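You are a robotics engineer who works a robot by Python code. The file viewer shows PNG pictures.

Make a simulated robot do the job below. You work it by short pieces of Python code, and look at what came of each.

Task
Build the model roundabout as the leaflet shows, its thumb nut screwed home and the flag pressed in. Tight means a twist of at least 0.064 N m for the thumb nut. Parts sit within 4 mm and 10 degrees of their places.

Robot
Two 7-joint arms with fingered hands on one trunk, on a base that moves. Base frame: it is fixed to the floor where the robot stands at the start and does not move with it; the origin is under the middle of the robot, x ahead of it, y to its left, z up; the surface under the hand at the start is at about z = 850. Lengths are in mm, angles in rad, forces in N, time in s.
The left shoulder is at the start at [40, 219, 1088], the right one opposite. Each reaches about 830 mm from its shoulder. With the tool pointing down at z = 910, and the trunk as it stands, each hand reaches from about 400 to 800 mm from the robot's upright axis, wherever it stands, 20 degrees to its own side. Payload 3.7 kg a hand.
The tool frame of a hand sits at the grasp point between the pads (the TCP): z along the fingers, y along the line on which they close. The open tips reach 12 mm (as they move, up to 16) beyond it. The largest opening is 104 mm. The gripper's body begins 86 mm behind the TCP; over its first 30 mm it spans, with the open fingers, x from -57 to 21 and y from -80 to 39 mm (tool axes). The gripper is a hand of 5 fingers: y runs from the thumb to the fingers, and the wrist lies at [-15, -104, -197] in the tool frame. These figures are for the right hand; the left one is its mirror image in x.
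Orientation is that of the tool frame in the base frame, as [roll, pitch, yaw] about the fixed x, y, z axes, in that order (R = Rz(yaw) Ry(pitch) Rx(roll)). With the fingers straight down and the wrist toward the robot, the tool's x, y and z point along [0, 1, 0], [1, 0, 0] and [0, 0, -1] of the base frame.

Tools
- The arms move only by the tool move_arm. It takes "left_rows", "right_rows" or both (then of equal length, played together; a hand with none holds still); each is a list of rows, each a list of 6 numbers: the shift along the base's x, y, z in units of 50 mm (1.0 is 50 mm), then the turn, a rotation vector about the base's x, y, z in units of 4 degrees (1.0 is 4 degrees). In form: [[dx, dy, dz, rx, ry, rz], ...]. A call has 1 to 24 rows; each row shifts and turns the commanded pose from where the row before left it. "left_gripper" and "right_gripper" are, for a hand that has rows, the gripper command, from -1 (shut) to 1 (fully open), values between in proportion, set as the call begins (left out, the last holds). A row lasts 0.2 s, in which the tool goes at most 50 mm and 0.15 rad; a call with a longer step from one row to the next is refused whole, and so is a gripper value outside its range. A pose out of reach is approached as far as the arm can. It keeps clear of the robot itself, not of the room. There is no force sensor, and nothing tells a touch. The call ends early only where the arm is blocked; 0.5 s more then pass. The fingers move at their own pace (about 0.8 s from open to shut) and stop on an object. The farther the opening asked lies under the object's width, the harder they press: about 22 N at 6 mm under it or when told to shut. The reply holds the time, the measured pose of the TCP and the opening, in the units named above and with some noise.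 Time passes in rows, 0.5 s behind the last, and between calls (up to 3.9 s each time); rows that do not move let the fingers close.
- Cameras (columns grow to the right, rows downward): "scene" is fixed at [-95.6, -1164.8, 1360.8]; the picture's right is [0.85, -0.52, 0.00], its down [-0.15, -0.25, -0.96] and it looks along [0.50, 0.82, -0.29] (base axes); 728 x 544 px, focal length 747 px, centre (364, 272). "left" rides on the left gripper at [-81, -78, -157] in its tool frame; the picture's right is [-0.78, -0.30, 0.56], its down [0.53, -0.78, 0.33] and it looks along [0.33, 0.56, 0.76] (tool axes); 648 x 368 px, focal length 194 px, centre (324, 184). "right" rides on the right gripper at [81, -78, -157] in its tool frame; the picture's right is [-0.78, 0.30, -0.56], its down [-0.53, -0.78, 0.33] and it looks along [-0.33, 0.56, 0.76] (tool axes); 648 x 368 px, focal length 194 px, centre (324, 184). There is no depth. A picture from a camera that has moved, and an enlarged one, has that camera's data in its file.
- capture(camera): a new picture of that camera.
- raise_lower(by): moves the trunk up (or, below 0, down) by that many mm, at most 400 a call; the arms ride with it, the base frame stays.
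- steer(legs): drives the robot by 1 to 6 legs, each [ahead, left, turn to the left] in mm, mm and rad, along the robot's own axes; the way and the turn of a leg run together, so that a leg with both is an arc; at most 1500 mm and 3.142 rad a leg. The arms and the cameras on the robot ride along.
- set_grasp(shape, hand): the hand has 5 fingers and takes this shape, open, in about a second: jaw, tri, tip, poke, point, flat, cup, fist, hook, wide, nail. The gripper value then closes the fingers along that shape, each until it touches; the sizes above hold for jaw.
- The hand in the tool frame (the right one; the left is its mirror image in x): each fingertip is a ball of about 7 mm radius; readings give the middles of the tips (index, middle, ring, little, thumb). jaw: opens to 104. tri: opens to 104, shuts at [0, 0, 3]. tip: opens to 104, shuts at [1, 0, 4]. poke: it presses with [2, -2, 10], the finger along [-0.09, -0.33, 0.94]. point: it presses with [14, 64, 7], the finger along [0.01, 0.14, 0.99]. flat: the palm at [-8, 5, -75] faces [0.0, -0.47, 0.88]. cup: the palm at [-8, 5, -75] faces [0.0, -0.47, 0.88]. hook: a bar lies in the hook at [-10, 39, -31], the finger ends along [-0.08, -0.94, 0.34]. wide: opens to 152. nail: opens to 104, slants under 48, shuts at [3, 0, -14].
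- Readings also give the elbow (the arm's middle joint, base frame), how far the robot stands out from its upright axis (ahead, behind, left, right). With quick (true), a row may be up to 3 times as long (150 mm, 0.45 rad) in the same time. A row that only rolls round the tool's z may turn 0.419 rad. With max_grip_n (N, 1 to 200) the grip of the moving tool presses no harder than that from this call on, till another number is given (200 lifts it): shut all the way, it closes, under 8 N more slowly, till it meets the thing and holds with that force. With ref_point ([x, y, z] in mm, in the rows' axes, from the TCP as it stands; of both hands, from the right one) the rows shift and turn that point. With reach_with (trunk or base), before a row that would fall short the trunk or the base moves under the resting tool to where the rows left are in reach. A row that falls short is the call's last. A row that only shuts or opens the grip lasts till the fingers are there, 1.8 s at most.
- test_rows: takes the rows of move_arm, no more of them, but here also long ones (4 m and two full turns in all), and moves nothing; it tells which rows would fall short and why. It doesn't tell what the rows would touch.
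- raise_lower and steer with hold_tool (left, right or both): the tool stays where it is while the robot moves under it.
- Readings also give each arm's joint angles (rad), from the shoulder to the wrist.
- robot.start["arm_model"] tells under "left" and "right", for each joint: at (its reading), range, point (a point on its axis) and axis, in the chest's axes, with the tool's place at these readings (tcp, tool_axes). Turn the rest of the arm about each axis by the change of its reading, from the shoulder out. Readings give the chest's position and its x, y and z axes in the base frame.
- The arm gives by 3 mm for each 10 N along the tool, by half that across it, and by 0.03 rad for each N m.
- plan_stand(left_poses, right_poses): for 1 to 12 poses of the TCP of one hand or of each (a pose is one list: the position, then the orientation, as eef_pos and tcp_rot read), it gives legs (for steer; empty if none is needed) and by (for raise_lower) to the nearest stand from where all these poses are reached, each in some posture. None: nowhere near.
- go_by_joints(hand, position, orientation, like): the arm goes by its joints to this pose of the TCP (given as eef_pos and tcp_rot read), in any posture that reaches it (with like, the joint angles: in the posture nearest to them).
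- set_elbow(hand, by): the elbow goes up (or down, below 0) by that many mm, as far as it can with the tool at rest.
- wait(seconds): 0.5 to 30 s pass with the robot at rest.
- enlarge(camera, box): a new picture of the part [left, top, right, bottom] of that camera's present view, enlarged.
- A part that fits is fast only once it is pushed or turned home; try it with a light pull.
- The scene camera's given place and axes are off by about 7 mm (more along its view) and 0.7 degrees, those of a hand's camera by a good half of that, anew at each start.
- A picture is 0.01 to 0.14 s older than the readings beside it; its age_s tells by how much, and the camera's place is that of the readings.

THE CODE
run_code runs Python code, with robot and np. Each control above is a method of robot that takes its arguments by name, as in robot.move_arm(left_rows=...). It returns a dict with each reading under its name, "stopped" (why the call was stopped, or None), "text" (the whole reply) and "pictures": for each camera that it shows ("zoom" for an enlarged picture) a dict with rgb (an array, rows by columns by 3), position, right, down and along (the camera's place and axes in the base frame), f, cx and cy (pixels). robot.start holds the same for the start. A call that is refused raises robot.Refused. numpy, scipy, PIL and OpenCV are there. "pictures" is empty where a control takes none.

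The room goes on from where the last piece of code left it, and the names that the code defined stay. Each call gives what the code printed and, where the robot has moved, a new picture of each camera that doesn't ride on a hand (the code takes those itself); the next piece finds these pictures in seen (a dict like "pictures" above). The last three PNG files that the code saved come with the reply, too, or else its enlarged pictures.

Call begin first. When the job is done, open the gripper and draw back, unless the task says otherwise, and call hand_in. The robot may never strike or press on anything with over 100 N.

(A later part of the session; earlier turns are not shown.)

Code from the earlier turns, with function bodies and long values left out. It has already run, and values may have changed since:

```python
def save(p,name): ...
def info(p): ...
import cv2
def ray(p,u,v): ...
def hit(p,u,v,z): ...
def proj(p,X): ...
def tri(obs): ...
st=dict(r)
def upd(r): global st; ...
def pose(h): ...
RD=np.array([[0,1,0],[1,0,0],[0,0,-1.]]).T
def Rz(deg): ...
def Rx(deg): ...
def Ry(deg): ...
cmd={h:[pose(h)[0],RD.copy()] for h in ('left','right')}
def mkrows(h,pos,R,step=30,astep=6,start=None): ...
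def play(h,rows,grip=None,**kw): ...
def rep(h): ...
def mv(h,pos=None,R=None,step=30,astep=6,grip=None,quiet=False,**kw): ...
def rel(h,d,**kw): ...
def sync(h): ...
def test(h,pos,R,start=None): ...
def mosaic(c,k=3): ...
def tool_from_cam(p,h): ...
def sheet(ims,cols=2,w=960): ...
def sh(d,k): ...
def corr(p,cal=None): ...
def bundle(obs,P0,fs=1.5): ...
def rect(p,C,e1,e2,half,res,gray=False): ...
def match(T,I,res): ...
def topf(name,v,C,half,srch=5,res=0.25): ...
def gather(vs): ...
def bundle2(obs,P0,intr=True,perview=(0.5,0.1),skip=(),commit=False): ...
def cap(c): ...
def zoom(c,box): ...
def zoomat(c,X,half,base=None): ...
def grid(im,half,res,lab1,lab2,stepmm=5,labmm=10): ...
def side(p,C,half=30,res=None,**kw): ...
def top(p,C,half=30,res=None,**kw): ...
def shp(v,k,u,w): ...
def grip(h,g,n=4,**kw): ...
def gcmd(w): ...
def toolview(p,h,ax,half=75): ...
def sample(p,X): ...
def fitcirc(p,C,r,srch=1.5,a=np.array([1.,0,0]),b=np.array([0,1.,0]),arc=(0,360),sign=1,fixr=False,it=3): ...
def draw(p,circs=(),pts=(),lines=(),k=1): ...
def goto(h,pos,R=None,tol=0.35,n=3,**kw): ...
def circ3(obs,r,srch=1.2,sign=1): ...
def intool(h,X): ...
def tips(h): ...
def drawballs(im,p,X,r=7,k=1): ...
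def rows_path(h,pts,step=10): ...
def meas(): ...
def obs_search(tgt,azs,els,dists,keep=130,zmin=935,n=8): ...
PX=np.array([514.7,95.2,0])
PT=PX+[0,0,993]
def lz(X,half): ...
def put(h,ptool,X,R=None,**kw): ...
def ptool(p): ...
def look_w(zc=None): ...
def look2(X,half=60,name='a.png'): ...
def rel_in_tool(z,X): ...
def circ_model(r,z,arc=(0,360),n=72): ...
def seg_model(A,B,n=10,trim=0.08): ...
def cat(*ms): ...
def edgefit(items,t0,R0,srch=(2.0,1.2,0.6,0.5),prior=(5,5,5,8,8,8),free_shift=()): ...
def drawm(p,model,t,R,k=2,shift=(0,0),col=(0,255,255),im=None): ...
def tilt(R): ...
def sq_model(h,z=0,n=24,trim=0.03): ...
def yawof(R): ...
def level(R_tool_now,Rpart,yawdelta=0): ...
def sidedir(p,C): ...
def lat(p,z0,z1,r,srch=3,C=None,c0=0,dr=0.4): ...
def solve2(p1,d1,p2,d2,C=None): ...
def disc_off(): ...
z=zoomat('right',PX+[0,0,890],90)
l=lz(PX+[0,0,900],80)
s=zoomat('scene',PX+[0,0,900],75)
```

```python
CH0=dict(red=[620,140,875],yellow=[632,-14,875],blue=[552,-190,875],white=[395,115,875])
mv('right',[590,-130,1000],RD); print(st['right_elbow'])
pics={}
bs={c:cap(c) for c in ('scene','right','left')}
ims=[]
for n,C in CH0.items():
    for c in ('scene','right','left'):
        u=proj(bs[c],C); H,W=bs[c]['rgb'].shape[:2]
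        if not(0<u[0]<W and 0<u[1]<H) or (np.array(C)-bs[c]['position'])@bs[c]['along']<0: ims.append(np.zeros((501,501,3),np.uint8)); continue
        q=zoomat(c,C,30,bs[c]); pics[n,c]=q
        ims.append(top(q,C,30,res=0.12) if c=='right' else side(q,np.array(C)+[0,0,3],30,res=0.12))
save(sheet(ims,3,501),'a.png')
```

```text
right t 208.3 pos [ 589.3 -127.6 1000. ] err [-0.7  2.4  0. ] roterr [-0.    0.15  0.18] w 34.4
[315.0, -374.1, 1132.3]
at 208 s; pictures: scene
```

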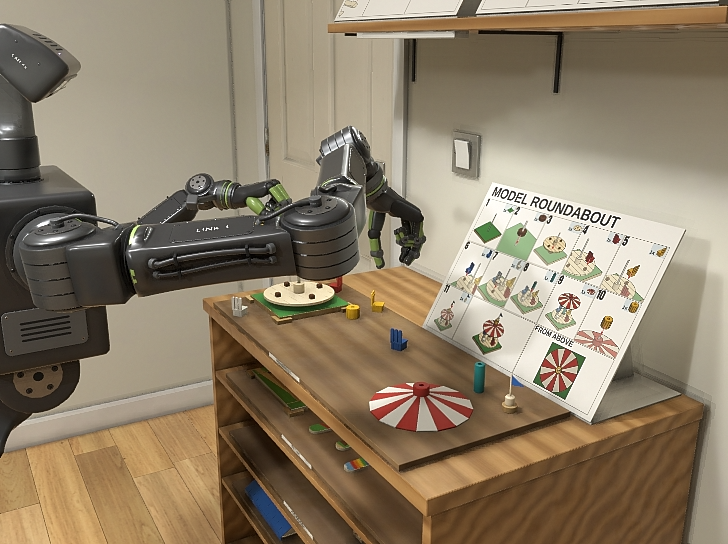

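View /workdir/runs/start0/a.png

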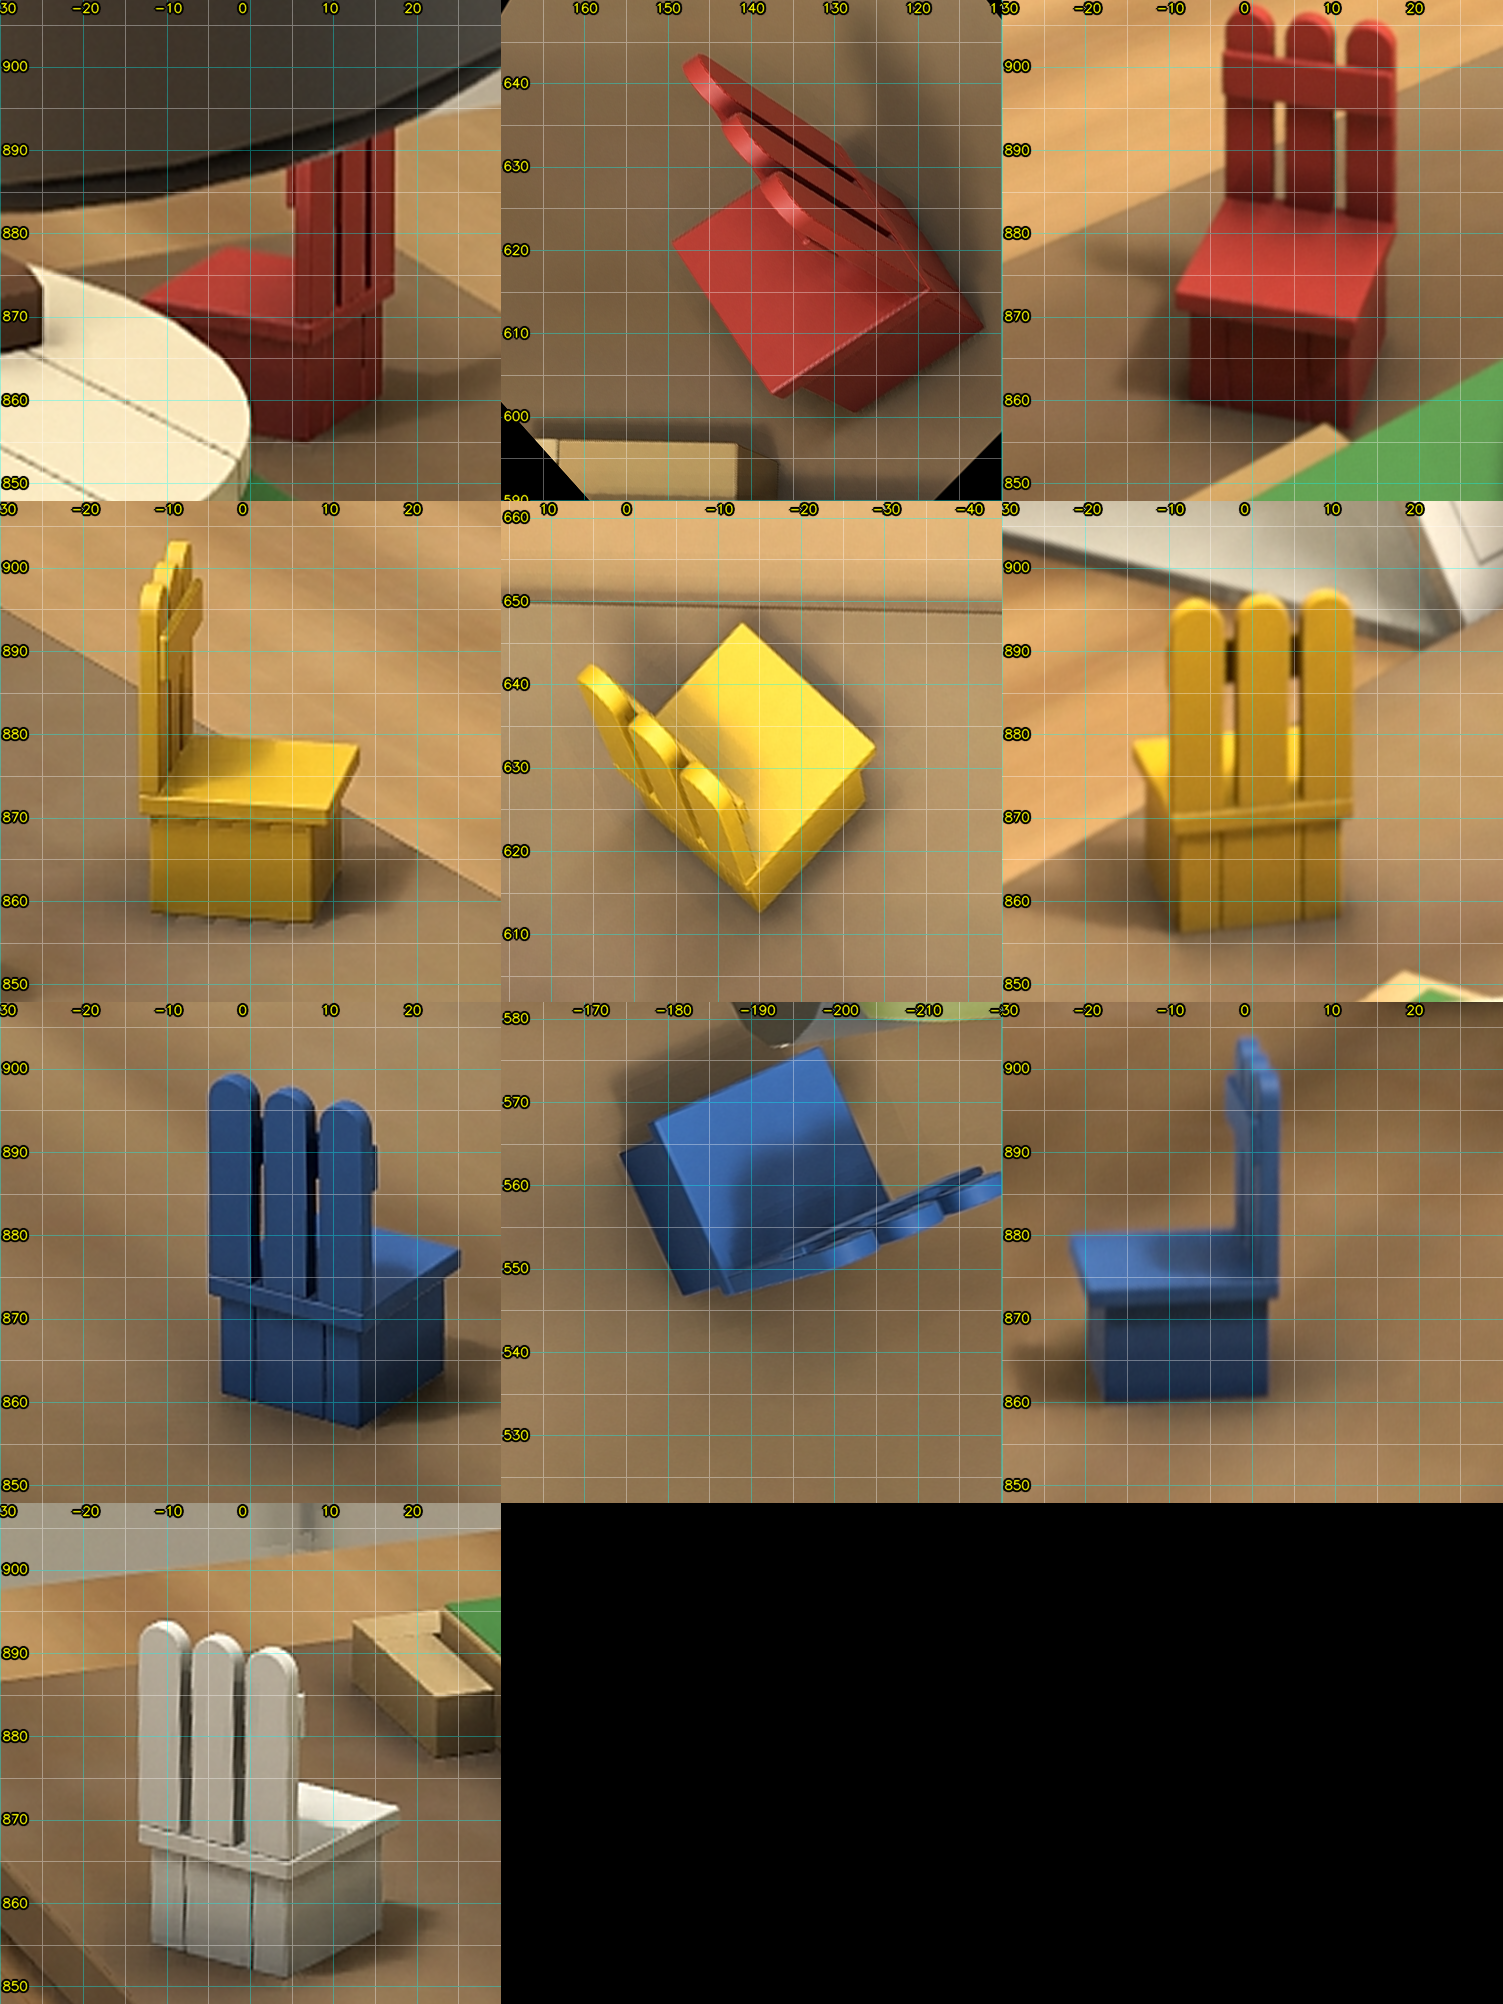

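```python
def chair_boxes(b=9.8,hb=12,w=11,xb=-11,xf=12,hs=14,tb=2.5,H=37,r0=29,r1=34):
    B=[((-b,-b,0),(b,b,hb)),((xb,-w,hb),(xf,w,hs))]
    for yc in (-w+3,0,w-3): B.append(((xb,yc-3,hs),(xb+tb,yc+3,H)))
    B.append(((xb+tb,-w,r0),(xb+tb+1,w,r1)))
    return B
def box_edges(B,ds=1.2,skip_top=()):
    ms=[]
    for k,(lo,hi) in enumerate(B):
        for ax in range(3):
            o=[a for a in range(3) if a!=ax]
            if hi[ax]-lo[ax]<5: continue
            for i in (0,1):
                for j in (0,1):
                    A=np.zeros(3);C=np.zeros(3); A[ax],C[ax]=lo[ax],hi[ax]
                    A[o[0]]=C[o[0]]=(lo,hi)[i][o[0]]; A[o[1]]=C[o[1]]=(lo,hi)[j][o[1]]
                    if k in skip_top and ax!=2: continue
                    if k==0 and ax!=2 and A[2]>1: continue
                    ms.append(seg_model(A,C,int((hi[ax]-lo[ax])/ds),0.07))
    return cat(*ms)
def visible(model,B,cam_local,balls=()):
    X,T=model; D=cam_local-X; L=np.linalg.norm(D,axis=1,keepdims=True); D=D/L; vis=np.ones(len(X),bool)
    for lo,hi in B:
        lo=np.array(lo)+0.08; hi=np.array(hi)-0.08
        t1=(lo-X)/(D+1e-12); t2=(hi-X)/(D+1e-12); tn=np.minimum(t1,t2).max(1); tf=np.maximum(t1,t2).min(1)
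        vis&=~((tf>tn)&(tf>0))
    for c,r in balls:
        s=((c-X)*D).sum(1); vis&=~((np.linalg.norm(X+s[:,None]*D-c,axis=1)<r)&(s>-r))
    return X[vis],T[vis]
CB=chair_boxes(); CM=box_edges(CB,skip_top=(2,3,4))
def chair_vis(p,t,R,balls=(),B=None,M=None):
    return visible(CM if M is None else M,CB if B is None else B,R.T@(p['position']-t),[(R.T@(c-t),r) for c,r in balls])
def fit_chair(ps,t,R,prior=(5,5,0.01,.01,.01,10),srch=(2,1.2,0.7,0.5),free_shift=(),balls=(),B=None,M=None):
    for it in range(2):
        t,R,q,shf=edgefit([(p,chair_vis(p,t,R,balls,B,M)) for p in ps],t,R,srch if it==0 else srch[-2:],prior,free_shift) if not(it and len(free_shift)) else (t,R,q,shf)
    return t,R,q,shf
def crop_overlay(p,t,R,half=30,size=500,shift=(0,0),balls=(),C=None):
    C=t+R@[0,0,18] if C is None else C; u=proj(p,C); sc=p['f']/((C-p['position'])@p['along']); k=size/(2*half*sc)
    M=np.array([[k,0,size/2-k*u[0]+0.5*k-0.5],[0,k,size/2-k*u[1]+0.5*k-0.5]]); im=cv2.warpAffine(np.asarray(p['rgb']),M,(size,size),flags=cv2.INTER_CUBIC)
    X,_=chair_vis(p,t,R,balls)
    for v in (proj(p,t+X@R.T)+shift-u)*k+size/2-0.5: cv2.circle(im,tuple(int(a*16) for a in v),12,(0,255,0),-1,cv2.LINE_AA,4)
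    return im
CH={}
init=dict(red=([615.5,133,860.5],124),yellow=([629,-15,860.5],-42),blue=([560.5,-189.5,860.5],23))
ims=[]
for n,(t,a) in init.items():
    t,R,q,_=fit_chair([pics[n,'right']],t,Rz(a)); print(n,t,yawof(R),q)
    ps=[pics[n,c] for c in ('right','scene','left')]
    t,R,q,shf=fit_chair(ps,t,R,free_shift=(1,2)); print('   ',t,yawof(R),q,shf.ravel()); CH[n]=(t,R)
    ims+=[crop_overlay(p,t,R,shift=s_) for p,s_ in zip(ps,shf)]
save(sheet(ims,3,500),'a.png')
```

```text
red [613.35 130.51 860.5 ] 123.73932810500858 0.5277777777777778
    [613.35 130.5  860.5 ] 123.75464437691663 0.47604485219164117 [ 0.    0.    0.37 -1.25  0.46 -5.27]
yellow [629.46 -14.55 860.5 ] -44.0874794152326 0.6625766871165644
    [629.52 -14.48 860.5 ] -43.55956510936435 0.6273100616016427 [ 0.    0.    3.81 -5.28 -4.33  2.97]
blue [ 559.69 -189.22  860.5 ] 23.71678337124203 0.6564885496183206
    [ 559.7  -189.21  860.5 ] 23.24181070608131 0.6190998902305159 [ 0.    0.   -4.87  1.66 -4.13  0.43]
at 208 s; pictures: a.png
```

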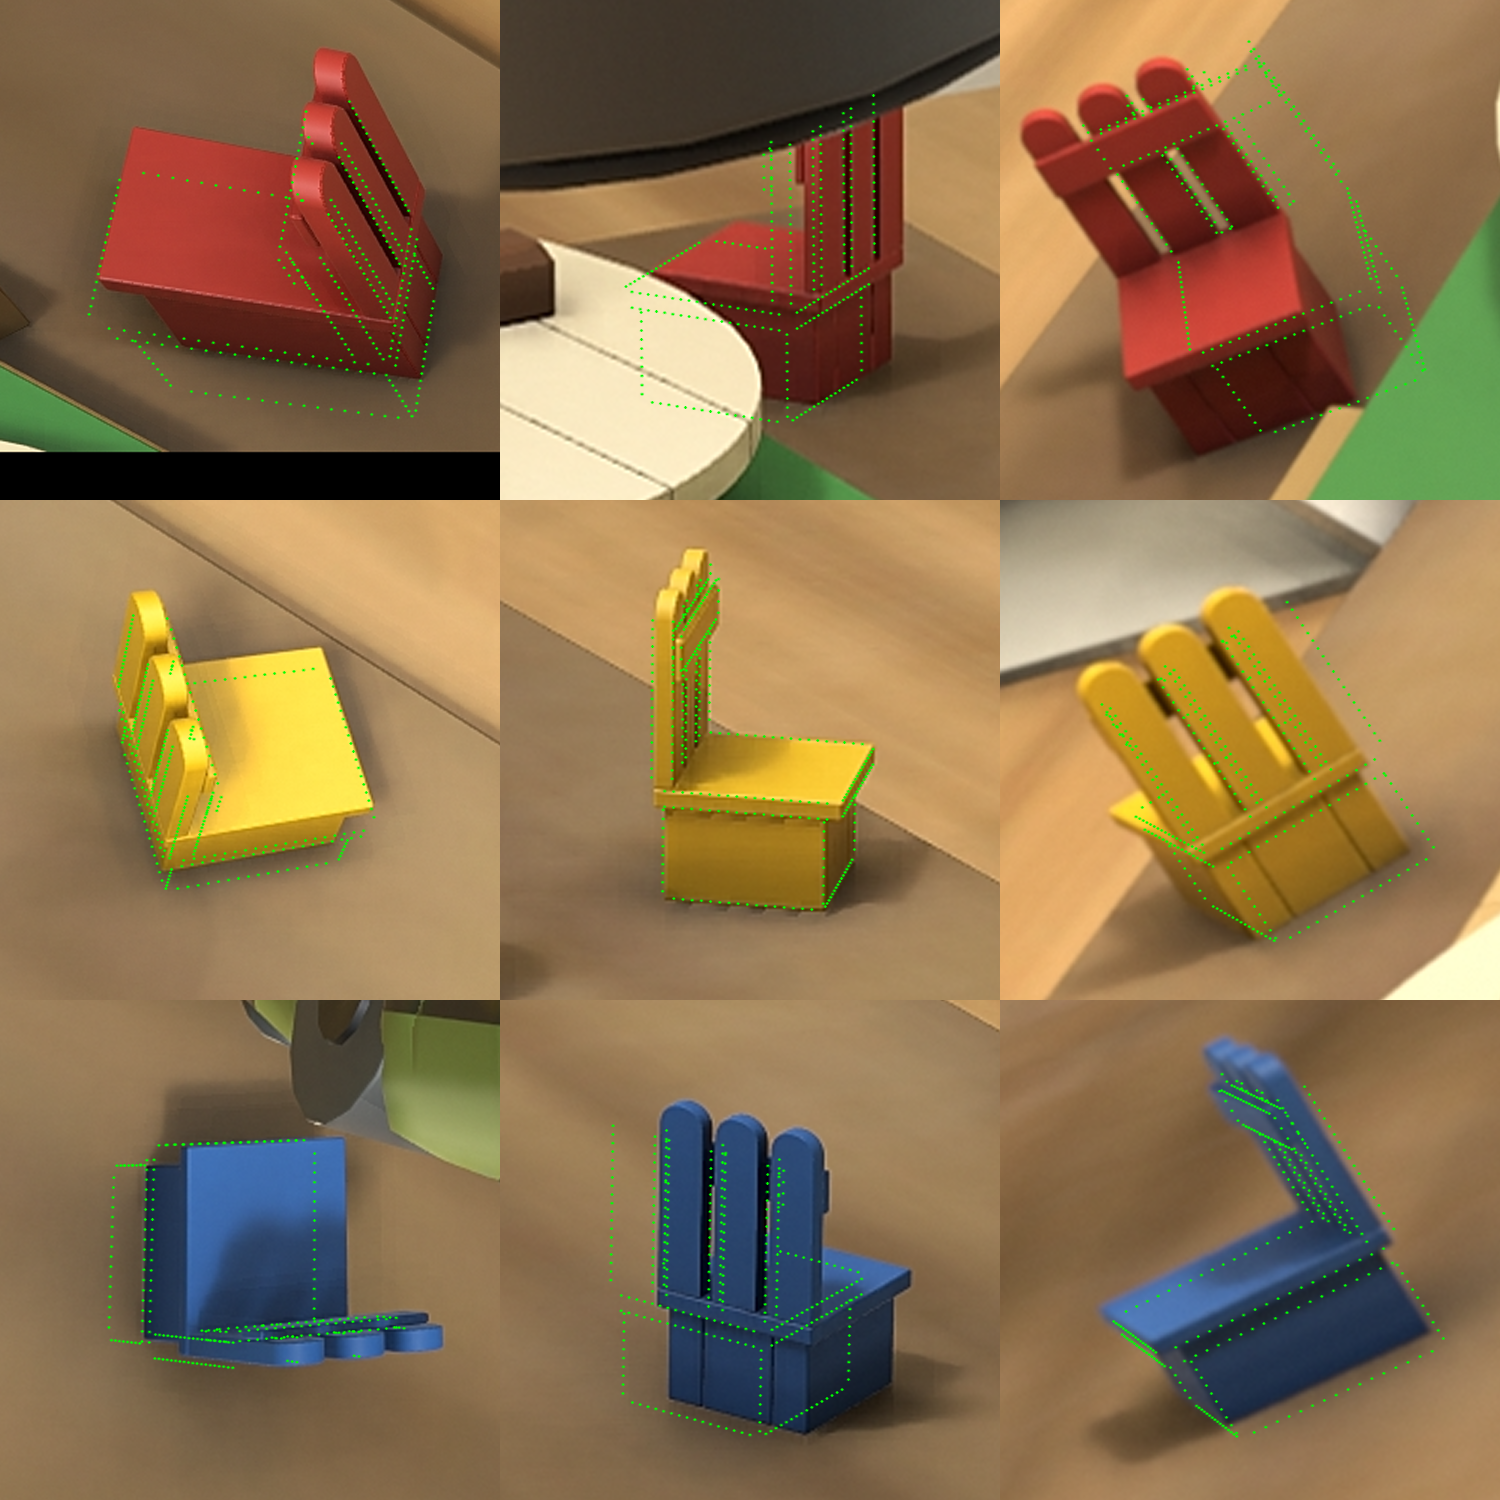

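```python
def grads(p,sig):
    im=cv2.GaussianBlur(np.asarray(p['rgb']).astype(np.float32),(0,0),sig)
    return cv2.Sobel(im,cv2.CV_32F,1,0,ksize=3)/8,cv2.Sobel(im,cv2.CV_32F,0,1,ksize=3)/8
def shift_search(p,model,t,R,rng=6,G=None):
    X,T=model; W=t+X@R.T; uv=proj(p,W); tv=proj(p,W+0.01*T@R.T)-uv; tv/=np.linalg.norm(tv,axis=1,keepdims=True)+1e-12; nv=np.c_[-tv[:,1],tv[:,0]].astype(np.float32)
    sc=p['f']/((t-p['position'])@p['along']); gx,gy=G or grads(p,max(0.8,0.25*sc)); H,Wd=gx.shape[:2]
    n=int(rng*sc); stp=max(1,int(0.3*sc)); d=np.arange(-n,n+1,stp)
    U=np.clip(np.floor(uv[:,0]).astype(int)[:,None,None]+d[None,None,:],0,Wd-1); Vv=np.clip(np.floor(uv[:,1]).astype(int)[:,None,None]+d[None,:,None],0,H-1)
    GX,GY=gx[Vv,U],gy[Vv,U]
    gn=np.linalg.norm(GX*nv[:,0,None,None,None]+GY*nv[:,1,None,None,None],axis=-1); gt=np.linalg.norm(GX*nv[:,1,None,None,None]-GY*nv[:,0,None,None,None],axis=-1)
    S=np.sqrt(np.clip(gn-gt,0,40)).mean(0); j,i=np.unravel_index(S.argmax(),S.shape)
    return np.array([d[i],d[j]],float),float(S.max())
def chair_search(p,t,R,rng=7,yaws=(-8,-4,0,4,8),balls=()):
    t=np.array(t,float); sc=p['f']/((t-p['position'])@p['along']); G=grads(p,max(0.8,0.25*sc)); best=(-1,)
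    for dy in yaws:
        Rn=Rz(dy)@R; M=chair_vis(p,t,Rn,balls); s,v=shift_search(p,M,t,Rn,rng,G)
        if v>best[0]: best=(v,s,Rn)
    v,s,Rn=best; C=t+Rn@[0,0,15]; t2=t+hit(p,*(proj(p,C)+s),C[2])-C
    return t2,Rn,v
def shifted(p,s):
    q=dict(p); q['cx']=p['cx']+s[0]; q['cy']=p['cy']+s[1]; return q
ims=[]; fits={}
for n,(t,a) in init.items():
    p=pics[n,'right']; t,R,v=chair_search(p,t,Rz(a)); t,R,q,_=fit_chair([p],t,R,srch=(0.8,0.5)); print(n,t,round(yawof(R),1),round(v,2),round(q,2)); CH[n]=(t,R)
    ps=[p]+[shifted(pics[n,c],shift_search(pics[n,c],chair_vis(pics[n,c],t,R),t,R,6)[0]) for c in ('scene','left')]
    fits[n]=ps
    ims+=[crop_overlay(p,t,R) for p in ps]
save(sheet(ims,3,500),'a.png')
```

```text
red [618.52 133.95 860.5 ] 123.6 2.86 0.92
yellow [631.5  -12.74 860.5 ] -43.4 3.27 0.81
blue [ 561.49 -193.41  860.5 ] 24.1 3.66 0.92
at 208 s; pictures: a.png
```

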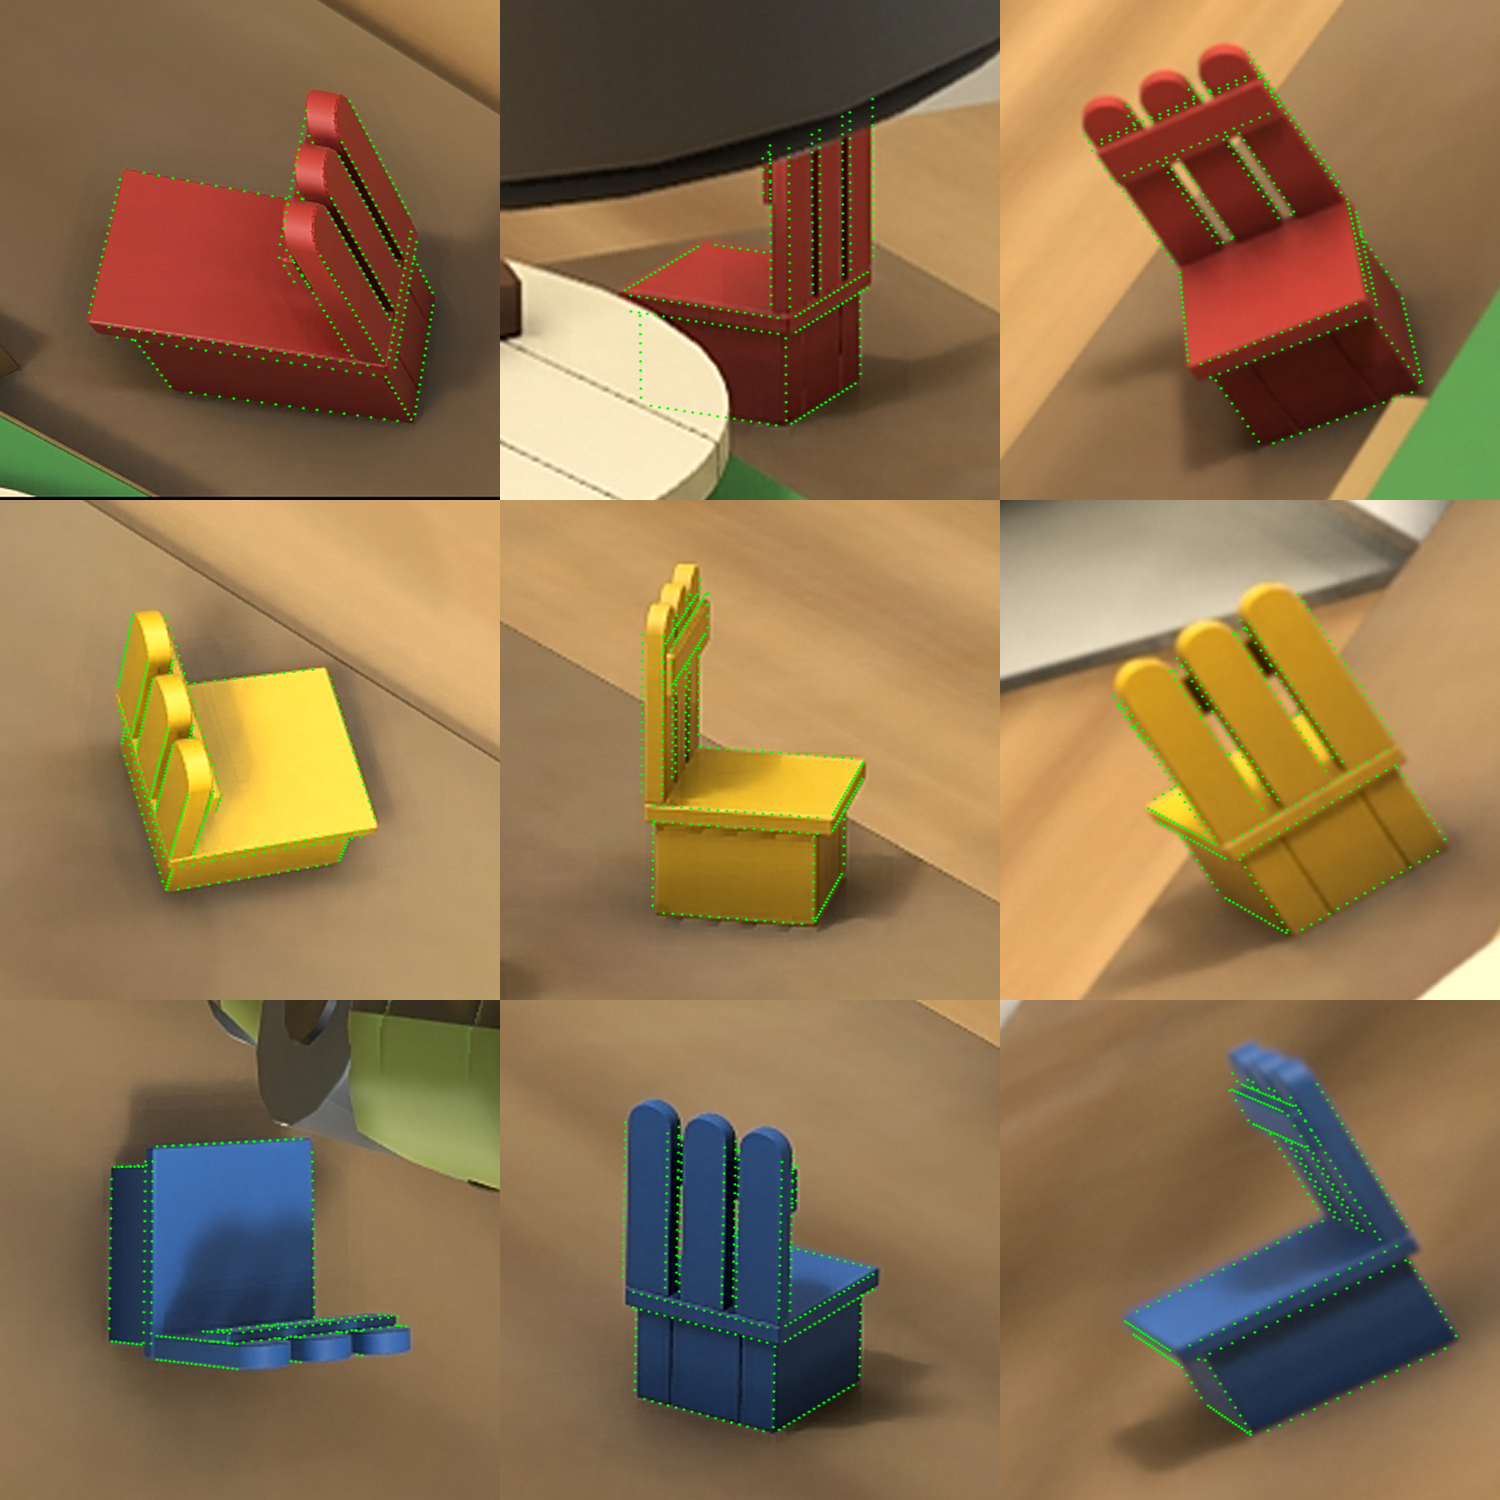

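```python
CB=chair_boxes(r0=28,r1=33); CM=box_edges(CB,skip_top=(2,3,4))
RPARK=(np.array([540.,-260,980]),Rz(10)@Ry(-25)@Rx(30)@RD)
print(test('right',*RPARK).split('\n')[0])
mv('right',*RPARK); print(st['right_elbow'],st['right_joint angles'])
r=upd(robot.set_elbow(hand='right',by=-120)); print(st['right_elbow'],st['right_joint angles']); rep('right')
tr,Rr=CH['red']; yl=yawof(Rr)-180
print(test('left',[600,200,1020],Rz(yl)@RD).split('\n')[0])
print(test('left',[618,134,877],Rz(yl)@RD).split('\n')[0])
```

```text
every row is in reach
right t 210.2 pos [ 541.9 -259.7  980.4] err [1.9 0.3 0.4] roterr [-0.06 -0.34 -0.18] w 34.4
[135.4, -522.0, 1067.7] [1.232, 1.325, -1.199, 1.85, -1.41, 0.454, -2.882]
[150.8, -479.9, 947.5] [0.548, 0.97, -0.19, 1.85, -1.735, 0.927, -2.882]
right t 212.2 pos [ 541.6 -260.1  980.1] err [ 1.6 -0.1  0.1] roterr [-0.05 -0.22 -0.19] w 34.4
every row is in reach
every row is in reach
at 212 s; pictures: scene
```

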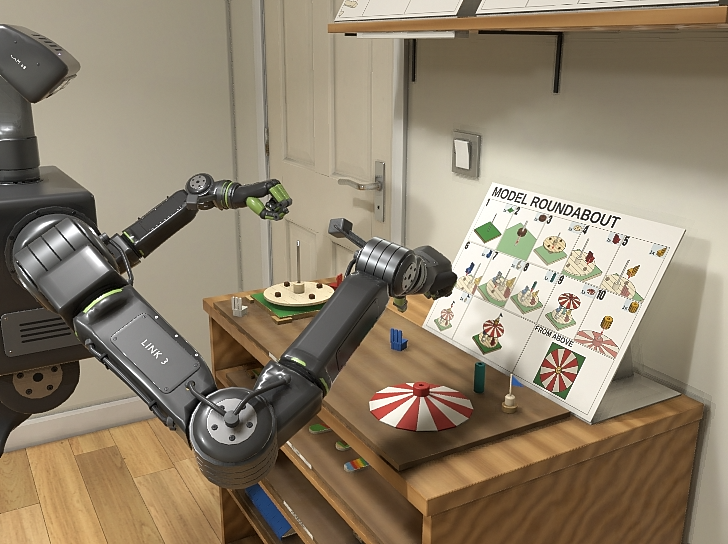

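```python
RLr=Rz(yl)@RD
mv('left',[570,250,1060],Rz(-45)@RD); print(st['left_elbow'],st['left_joint angles'])
upd(robot.set_elbow(hand='left',by=120)); print(st['left_elbow'],st['left_joint angles'])
upd(robot.set_grasp(shape='tri',hand='left')); grip('left',gcmd(33),1); print(st['left_grip_width'],st['left_fingertips'])
mv('left',[618.3,134.3,1040],RLr); mv('left',[618.3,134.3,930],RLr,step=20); print(st['left_elbow'],st['left_joint angles'])
def tipballs(h,p=None):
    P_,R_=ptool(p) if (p is not None and p['cam']==h) else pose(h)
    f=np.array(st[h+'_fingertips']); return [(P_+R_@f[i],r) for i,r in ((0,8),(1,8),(4,10))]
l=zoomat('left',tr+[0,0,15],35)
t,R,v=chair_search(l,tr,Rr,yaws=(-3,0,3)); t,R,q,_=fit_chair([l],t,R,srch=(0.8,0.5)); print(t,yawof(R),v,q,rel_in_tool(l,t))
save({'rgb':np.hstack([crop_overlay(l,t,R,half=45,size=700),cv2.resize(cap('right')['rgb'],(1233,700))])},'a.png')
```

```text
left t 214.4 pos [ 571.   251.9 1060.3] err [1.  1.9 0.3] roterr [ 0.15  0.06 -0.02] w 0.0
[295.3, 409.3, 1068.2] [1.407, 0.672, -0.637, 1.316, 1.36, -1.698, -0.278]
[242.0, 443.5, 1185.8] [2.025, 0.853, -1.749, 1.314, 2.021, -1.19, -0.339]
32.3 [[-8.4, 22.9, 5.0], [9.0, 23.1, 2.8], [25.0, -7.2, -54.7], [36.0, -7.8, -62.2], [0.2, -23.8, 3.7]]
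left t 220.6 pos [ 619.5  133.9 1040.8] err [ 1.2 -0.4  0.8] roterr [0.19 0.4  0.05] w 32.6
left t 222.4 pos [619.2 133.7 929.9] err [ 0.9 -0.6 -0.1] roterr [-0.03 -0.02 -0.  ] w 32.6
[312.6, 373.1, 1133.0] [1.724, 0.569, -1.737, 1.159, 2.018, -0.962, -0.504]
[619.45 133.44 860.5 ] 122.72818798579593 2.5800654888153076 0.8773584905660378 [ 0.9   0.96 69.09]
at 222 s; pictures: scene, a.png
```

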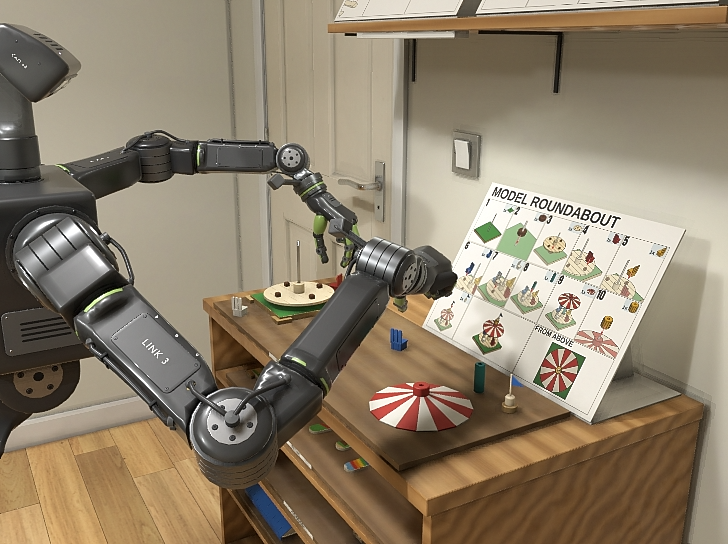

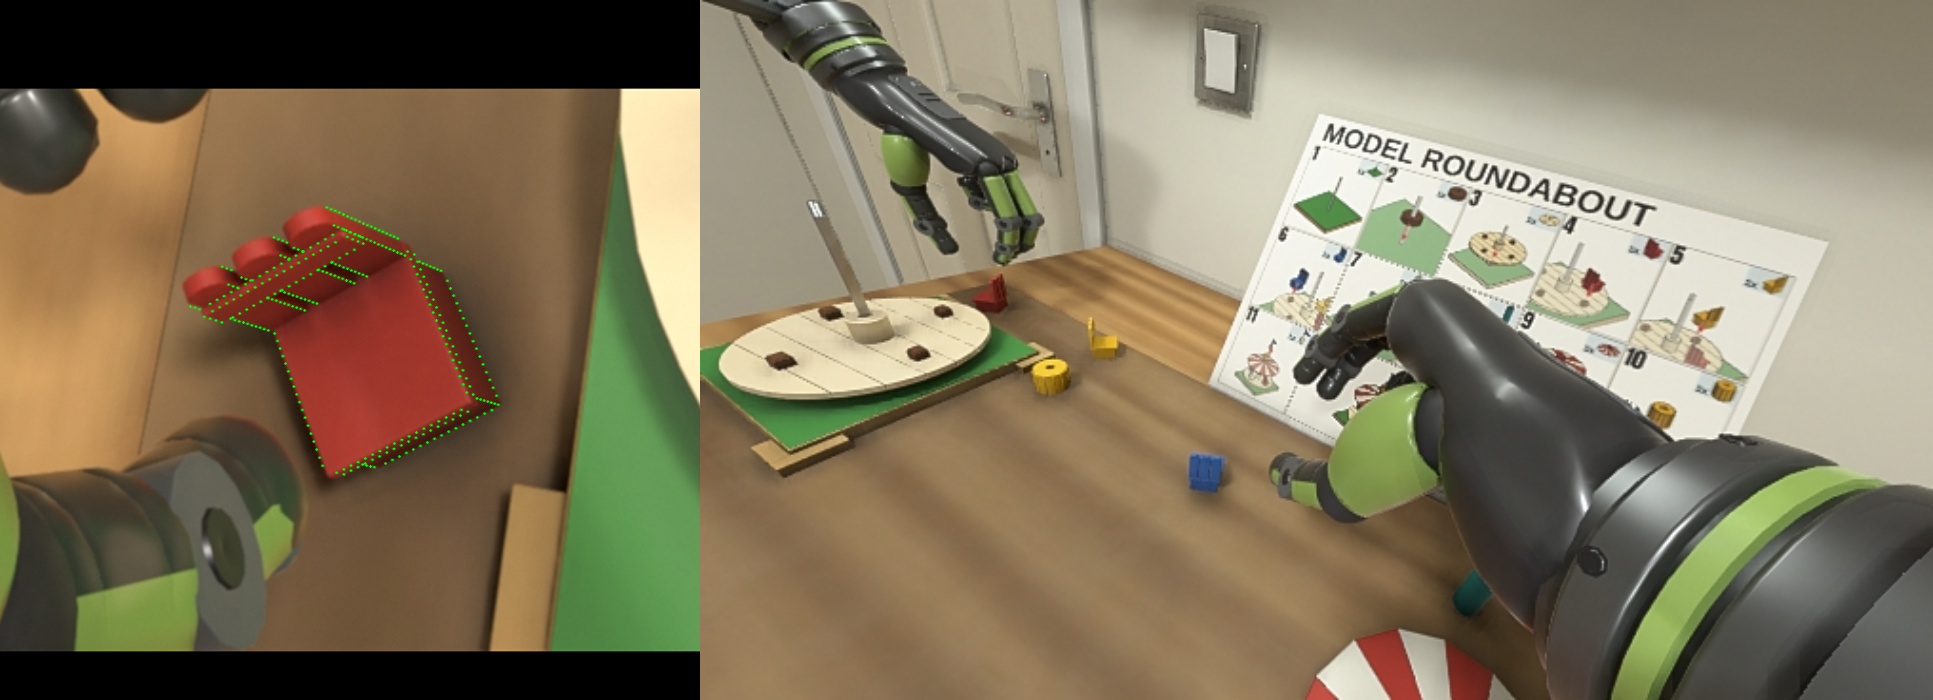

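```python
def relt(h,d,**kw): return rel(h,cmd[h][1]@np.array(d,float),**kw)
def chair_look(h,t0,R0,free=False,name='a.png',other=None):
    p=zoomat(h,t0+R0@[0,0,15],38); bl=tipballs(h,p)
    t,R,v=chair_search(p,t0,R0,rng=5,yaws=(-3,0,3),balls=bl); t,R,q,_=fit_chair([p],t,R,srch=(0.8,0.5),balls=bl)
    Pt,Rt=ptool(p); print('chair',t,'yaw',round(yawof(R),1),'score',round(v,2),round(q,2),'in tool',rel_in_tool(p,t),'tips',st[h+'_fingertips'][0],st[h+'_fingertips'][1],st[h+'_fingertips'][4])
    pb=dict(p); pb['rgb']=drawballs(np.ascontiguousarray(p['rgb']).copy(),p,[b[0] for b in bl])
    ims=[crop_overlay(pb,t,R,half=40,size=700,balls=bl)]
    if other:
        o=zoomat(other,t+[0,0,15],45); ims.append(crop_overlay(o,t,R,half=40,size=700))
    save({'rgb':np.hstack(ims)},name); return t,R,p
relt('left',[0.6,2.5,0],quiet=True); rel('left',[0,0,-42],step=7)
t,R,p=chair_look('left',t,R,other='right')
```

```text
left t 224.5 pos [621.2 132.8 888.9] err [1.02 0.25 0.9 ] roterr [-0.03 -0.02 -0.  ] w 32.6
chair [618.81 133.36 860.5 ] yaw 122.7 score 2.67 0.86 in tool [-0.48 -1.72 27.27] tips [-8.4, 22.9, 5.0] [9.2, 22.6, 4.6] [0.2, -23.8, 3.7]
at 225 s; pictures: scene, a.png
```

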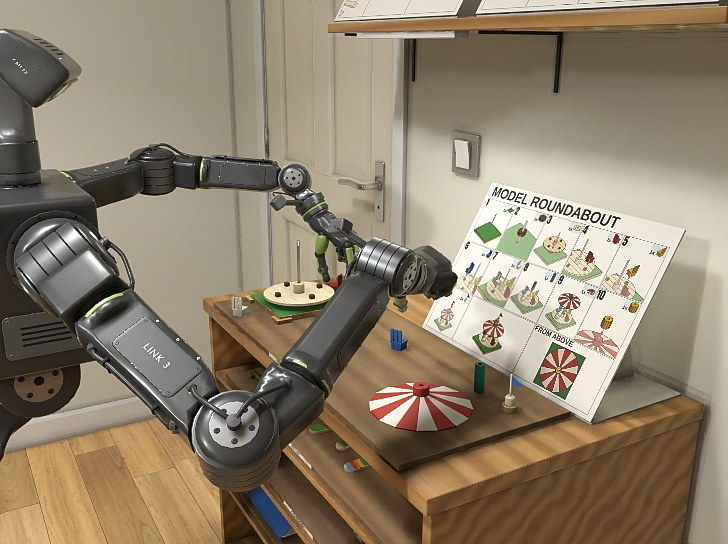

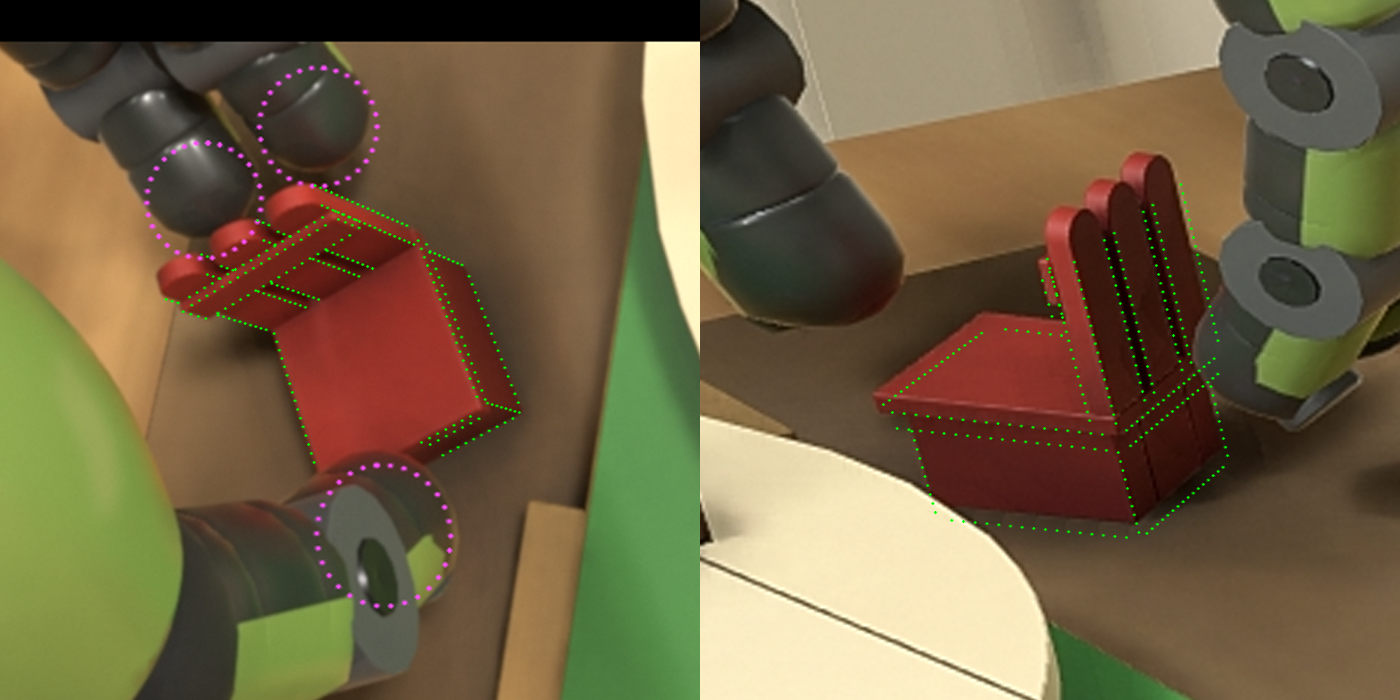

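```python
rel('left',cmd['left'][1]@np.array([-0.7,-0.7,0])+[0,0,-11.5],step=3)
t,R,p=chair_look('left',t,R,other='right')
```

```text
left t 225.8 pos [620.3 133.1 876.5] err [ 1.09  0.35 -0.  ] roterr [-0.03 -0.02 -0.  ] w 32.8
chair [618.57 134.52 860.5 ] yaw 122.9 score 2.79 0.86 in tool [ 1.49 -0.18 15.69] tips [-8.4, 22.9, 5.0] [9.2, 22.6, 4.6] [0.6, -24.4, 2.6]
at 226 s; pictures: scene, a.png
```

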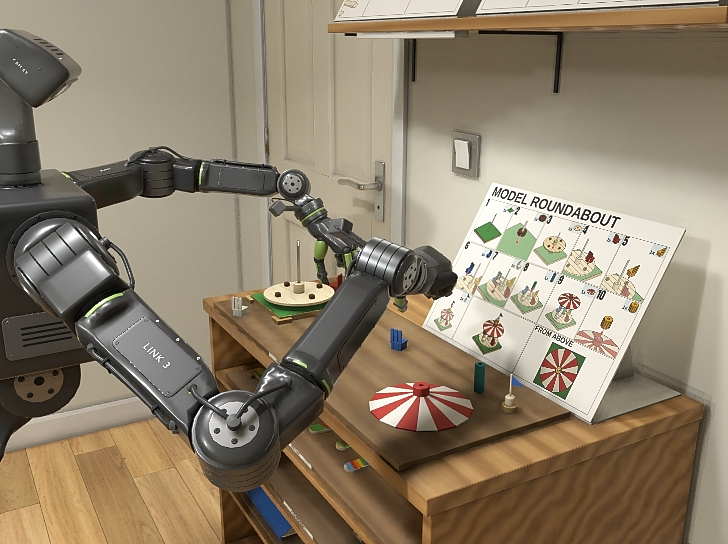

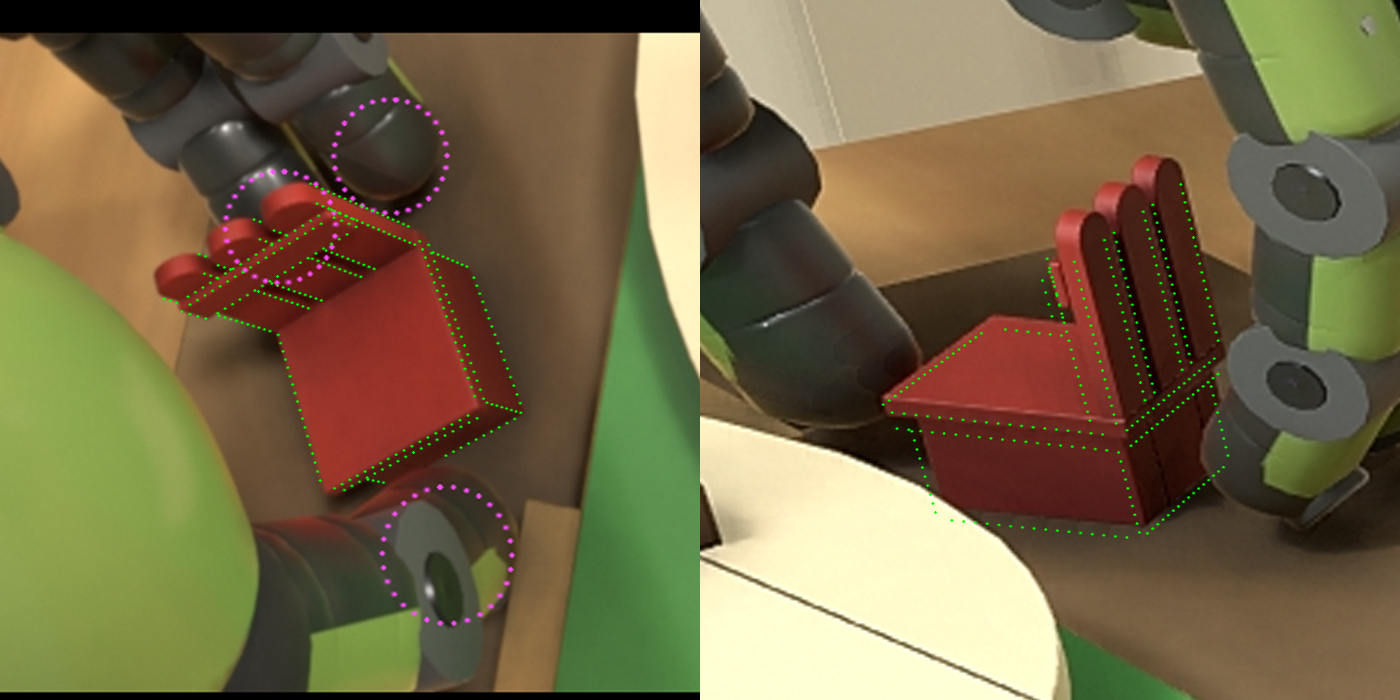

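```python
grip('left',-1,1,max_grip_n=7); grip('left',-1,3); print(st['left_grip_width'],st['left_fingertips'])
rel('left',[0,0,48],step=8); print(st['left_grip_width'],st['left_fingertips'])
def held_fit(h,t0,R0,others=('scene',),name='a.png'):
    p=zoomat(h,t0+R0@[0,0,15],38); bl=tipballs(h,p)
    t,R,v=chair_search(p,t0,R0,rng=5,yaws=(-6,-3,0,3,6),balls=bl)
    ps=[p]
    for c in others:
        o=zoomat(c,t+[0,0,15],38); ps.append(shifted(o,shift_search(o,chair_vis(o,t,R,bl),t,R,6)[0]))
    fs=tuple(range(1,len(ps)))
    t,R,q,shf=fit_chair(ps,t,R,prior=(3,3,0.5,6,6,6),srch=(1.5,1,0.7,0.5),free_shift=fs,balls=bl)
    Pt,Rt=ptool(p); print('held chair',t,'yaw',round(yawof(R),1),'tilt',tilt(R),'score',round(v,2),round(q,2),'in tool',Rt.T@(t-Pt))
    save({'rgb':np.hstack([crop_overlay(a,t,R,half=35,size=600,shift=s_,balls=bl) for a,s_ in zip(ps,shf)])},name)
    return Rt.T@(t-Pt),Rt.T@R
ct,cR=held_fit('left',t+[0,0,48],R,others=('right',))
```

```text
18.7 [[-8.4, 14.6, 3.8], [9.3, 16.5, 2.5], [25.0, -6.7, -64.0], [38.2, -5.3, -69.0], [0.3, -16.4, 2.3]]
left t 229.4 pos [620.8 131.7 926.3] err [ 1.59 -1.05  1.8 ] roterr [-0.03 -0.02 -0.  ] w 18.7
18.7 [[-8.4, 14.6, 3.8], [9.3, 16.5, 2.5], [25.0, -4.7, -64.9], [37.5, -5.5, -69.8], [0.3, -16.4, 2.3]]
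held chair [623.98 131.56 908.86] yaw 119.7 tilt [-2.96 -0.08] score 2.3 0.81 in tool [ 2.62  3.4  16.29]
at 229 s; pictures: scene, a.png
```

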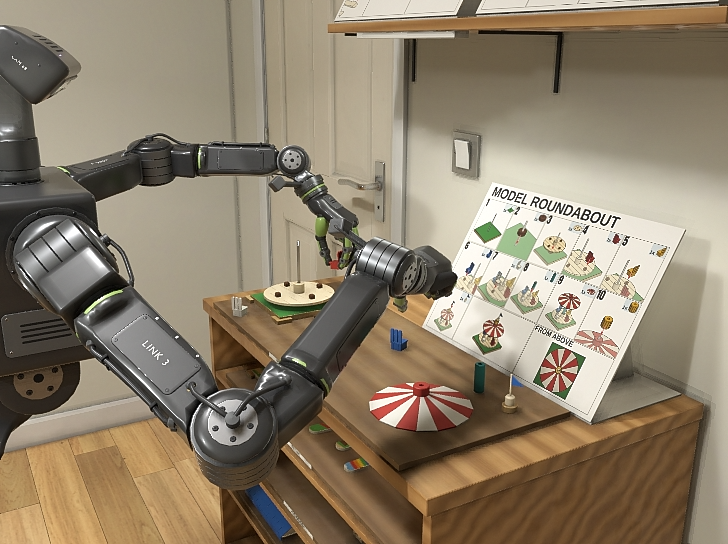

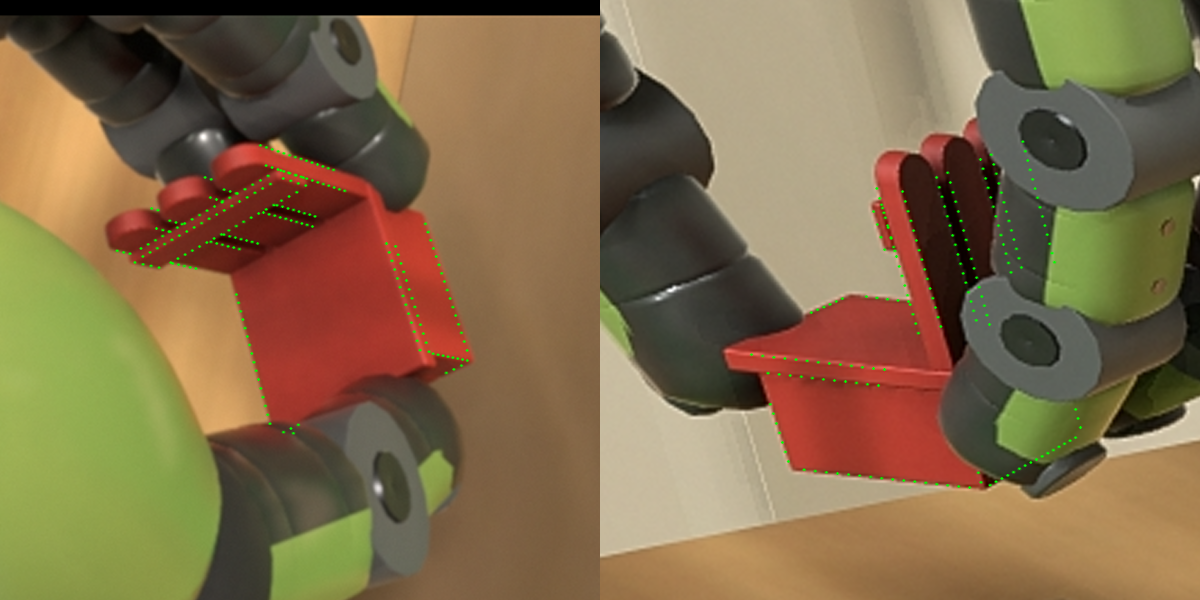

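```python
DZ=887.6
def peg_model(w=4.9,h1=6.6,wt=3.4,h2=9.5):
    ms=[]; c=np.array([(1,1),(-1,1),(-1,-1),(1,-1)],float)
    for i in range(4):
        a,b=c[i],c[(i+1)%4]
        for ww,z in ((w,0),(w,h1),(wt,h2)): ms.append(seg_model([*(a*ww),z],[*(b*ww),z],7,0.12))
        ms.append(seg_model([*(a*w),0],[*(a*w),h1],5,0.15)); ms.append(seg_model([*(a*w),h1],[*(a*wt),h2],2,0.3))
    return cat(*ms),[((-w,-w,0),(w,w,h1)),((-wt,-wt,h1),(wt,wt,h2)),((-(w+wt)/2,-(w+wt)/2,h1),((w+wt)/2,(w+wt)/2,(h1+h2)/2))]
PM,PB=peg_model(); PR=48.0
def disc_vis(p,t,R,which=(0,1,2,3),balls=(),rim=True,boxes=()):
    cam=R.T@(p['position']-t); ms=[]; bl=[(R.T@(c-t),r) for c,r in balls]
    for k in which:
        o=Rz(90*k)@np.array([PR,0,0]); X,T=visible(PM,PB,cam-o); ms.append((X+o,T))
    if rim: ms.append(circ_model(70,0,n=120))
    return visible(cat(*ms),[((-9,-9,0),(9,9,20)),((-3,-3,0),(3,3,106))],cam,bl)
def crop_m(p,items,C,half=30,size=500):
    u=proj(p,C); sc=p['f']/((C-p['position'])@p['along']); k=size/(2*half*sc)
    M=np.array([[k,0,size/2-k*u[0]+0.5*k-0.5],[0,k,size/2-k*u[1]+0.5*k-0.5]]); im=cv2.warpAffine(np.asarray(p['rgb']),M,(size,size),flags=cv2.INTER_CUBIC)
    for W,col in items:
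        for v in (proj(p,W)-u)*k+size/2-0.5: cv2.circle(im,tuple(int(a*16) for a in v),12,col,-1,cv2.LINE_AA,4)
    return im
s=zoomat('scene',PX+[0,0,DZ],75); zr=zoomat('right',PX+[0,0,DZ],75); zl=zoomat('left',PX+[0,0,DZ],75)
ims=[]
for p in (s,zr,zl):
    t0=PX+[0,0,DZ]; best=max([(shift_search(p,disc_vis(p,t0,Rz(a)),t0,Rz(a),5)+(a,)) for a in (1,3,5,7,9)],key=lambda b:b[1]); pp=shifted(p,best[0])
    td,Rd,q,_=edgefit([(pp,disc_vis(pp,t0,Rz(best[2])))],t0,Rz(best[2]),srch=(1.2,0.8,0.5),prior=(2,2,0.01,2,2,5)); print(p['cam'],best,td,yawof(Rd),tilt(Rd),q)
    W=td+disc_vis(pp,td,Rd)[0]@Rd.T
    ims+=[crop_m(pp,[(W,(0,255,0))],td+Rd@Rz(90*k)@[PR,0,4],12,400) for k in range(4)]
save(sheet(ims,4,400),'a.png')
```

```text
scene (array([1., 0.]), 4.049656391143799, 5) [514.96  95.2  887.6 ] 5.22614509340777 [0.07 0.01] 0.6782407407407407
right (array([ 1., -2.]), 3.812312364578247, 5) [514.75  95.38 887.6 ] 5.138882134645991 [-0.1   0.03] 0.6301369863013698
left (array([-2.,  0.]), 4.084475040435791, 5) [514.65  95.   887.6 ] 5.043468262459996 [ 0.53 -0.79] 0.7493857493857494
at 229 s; pictures: a.png
```

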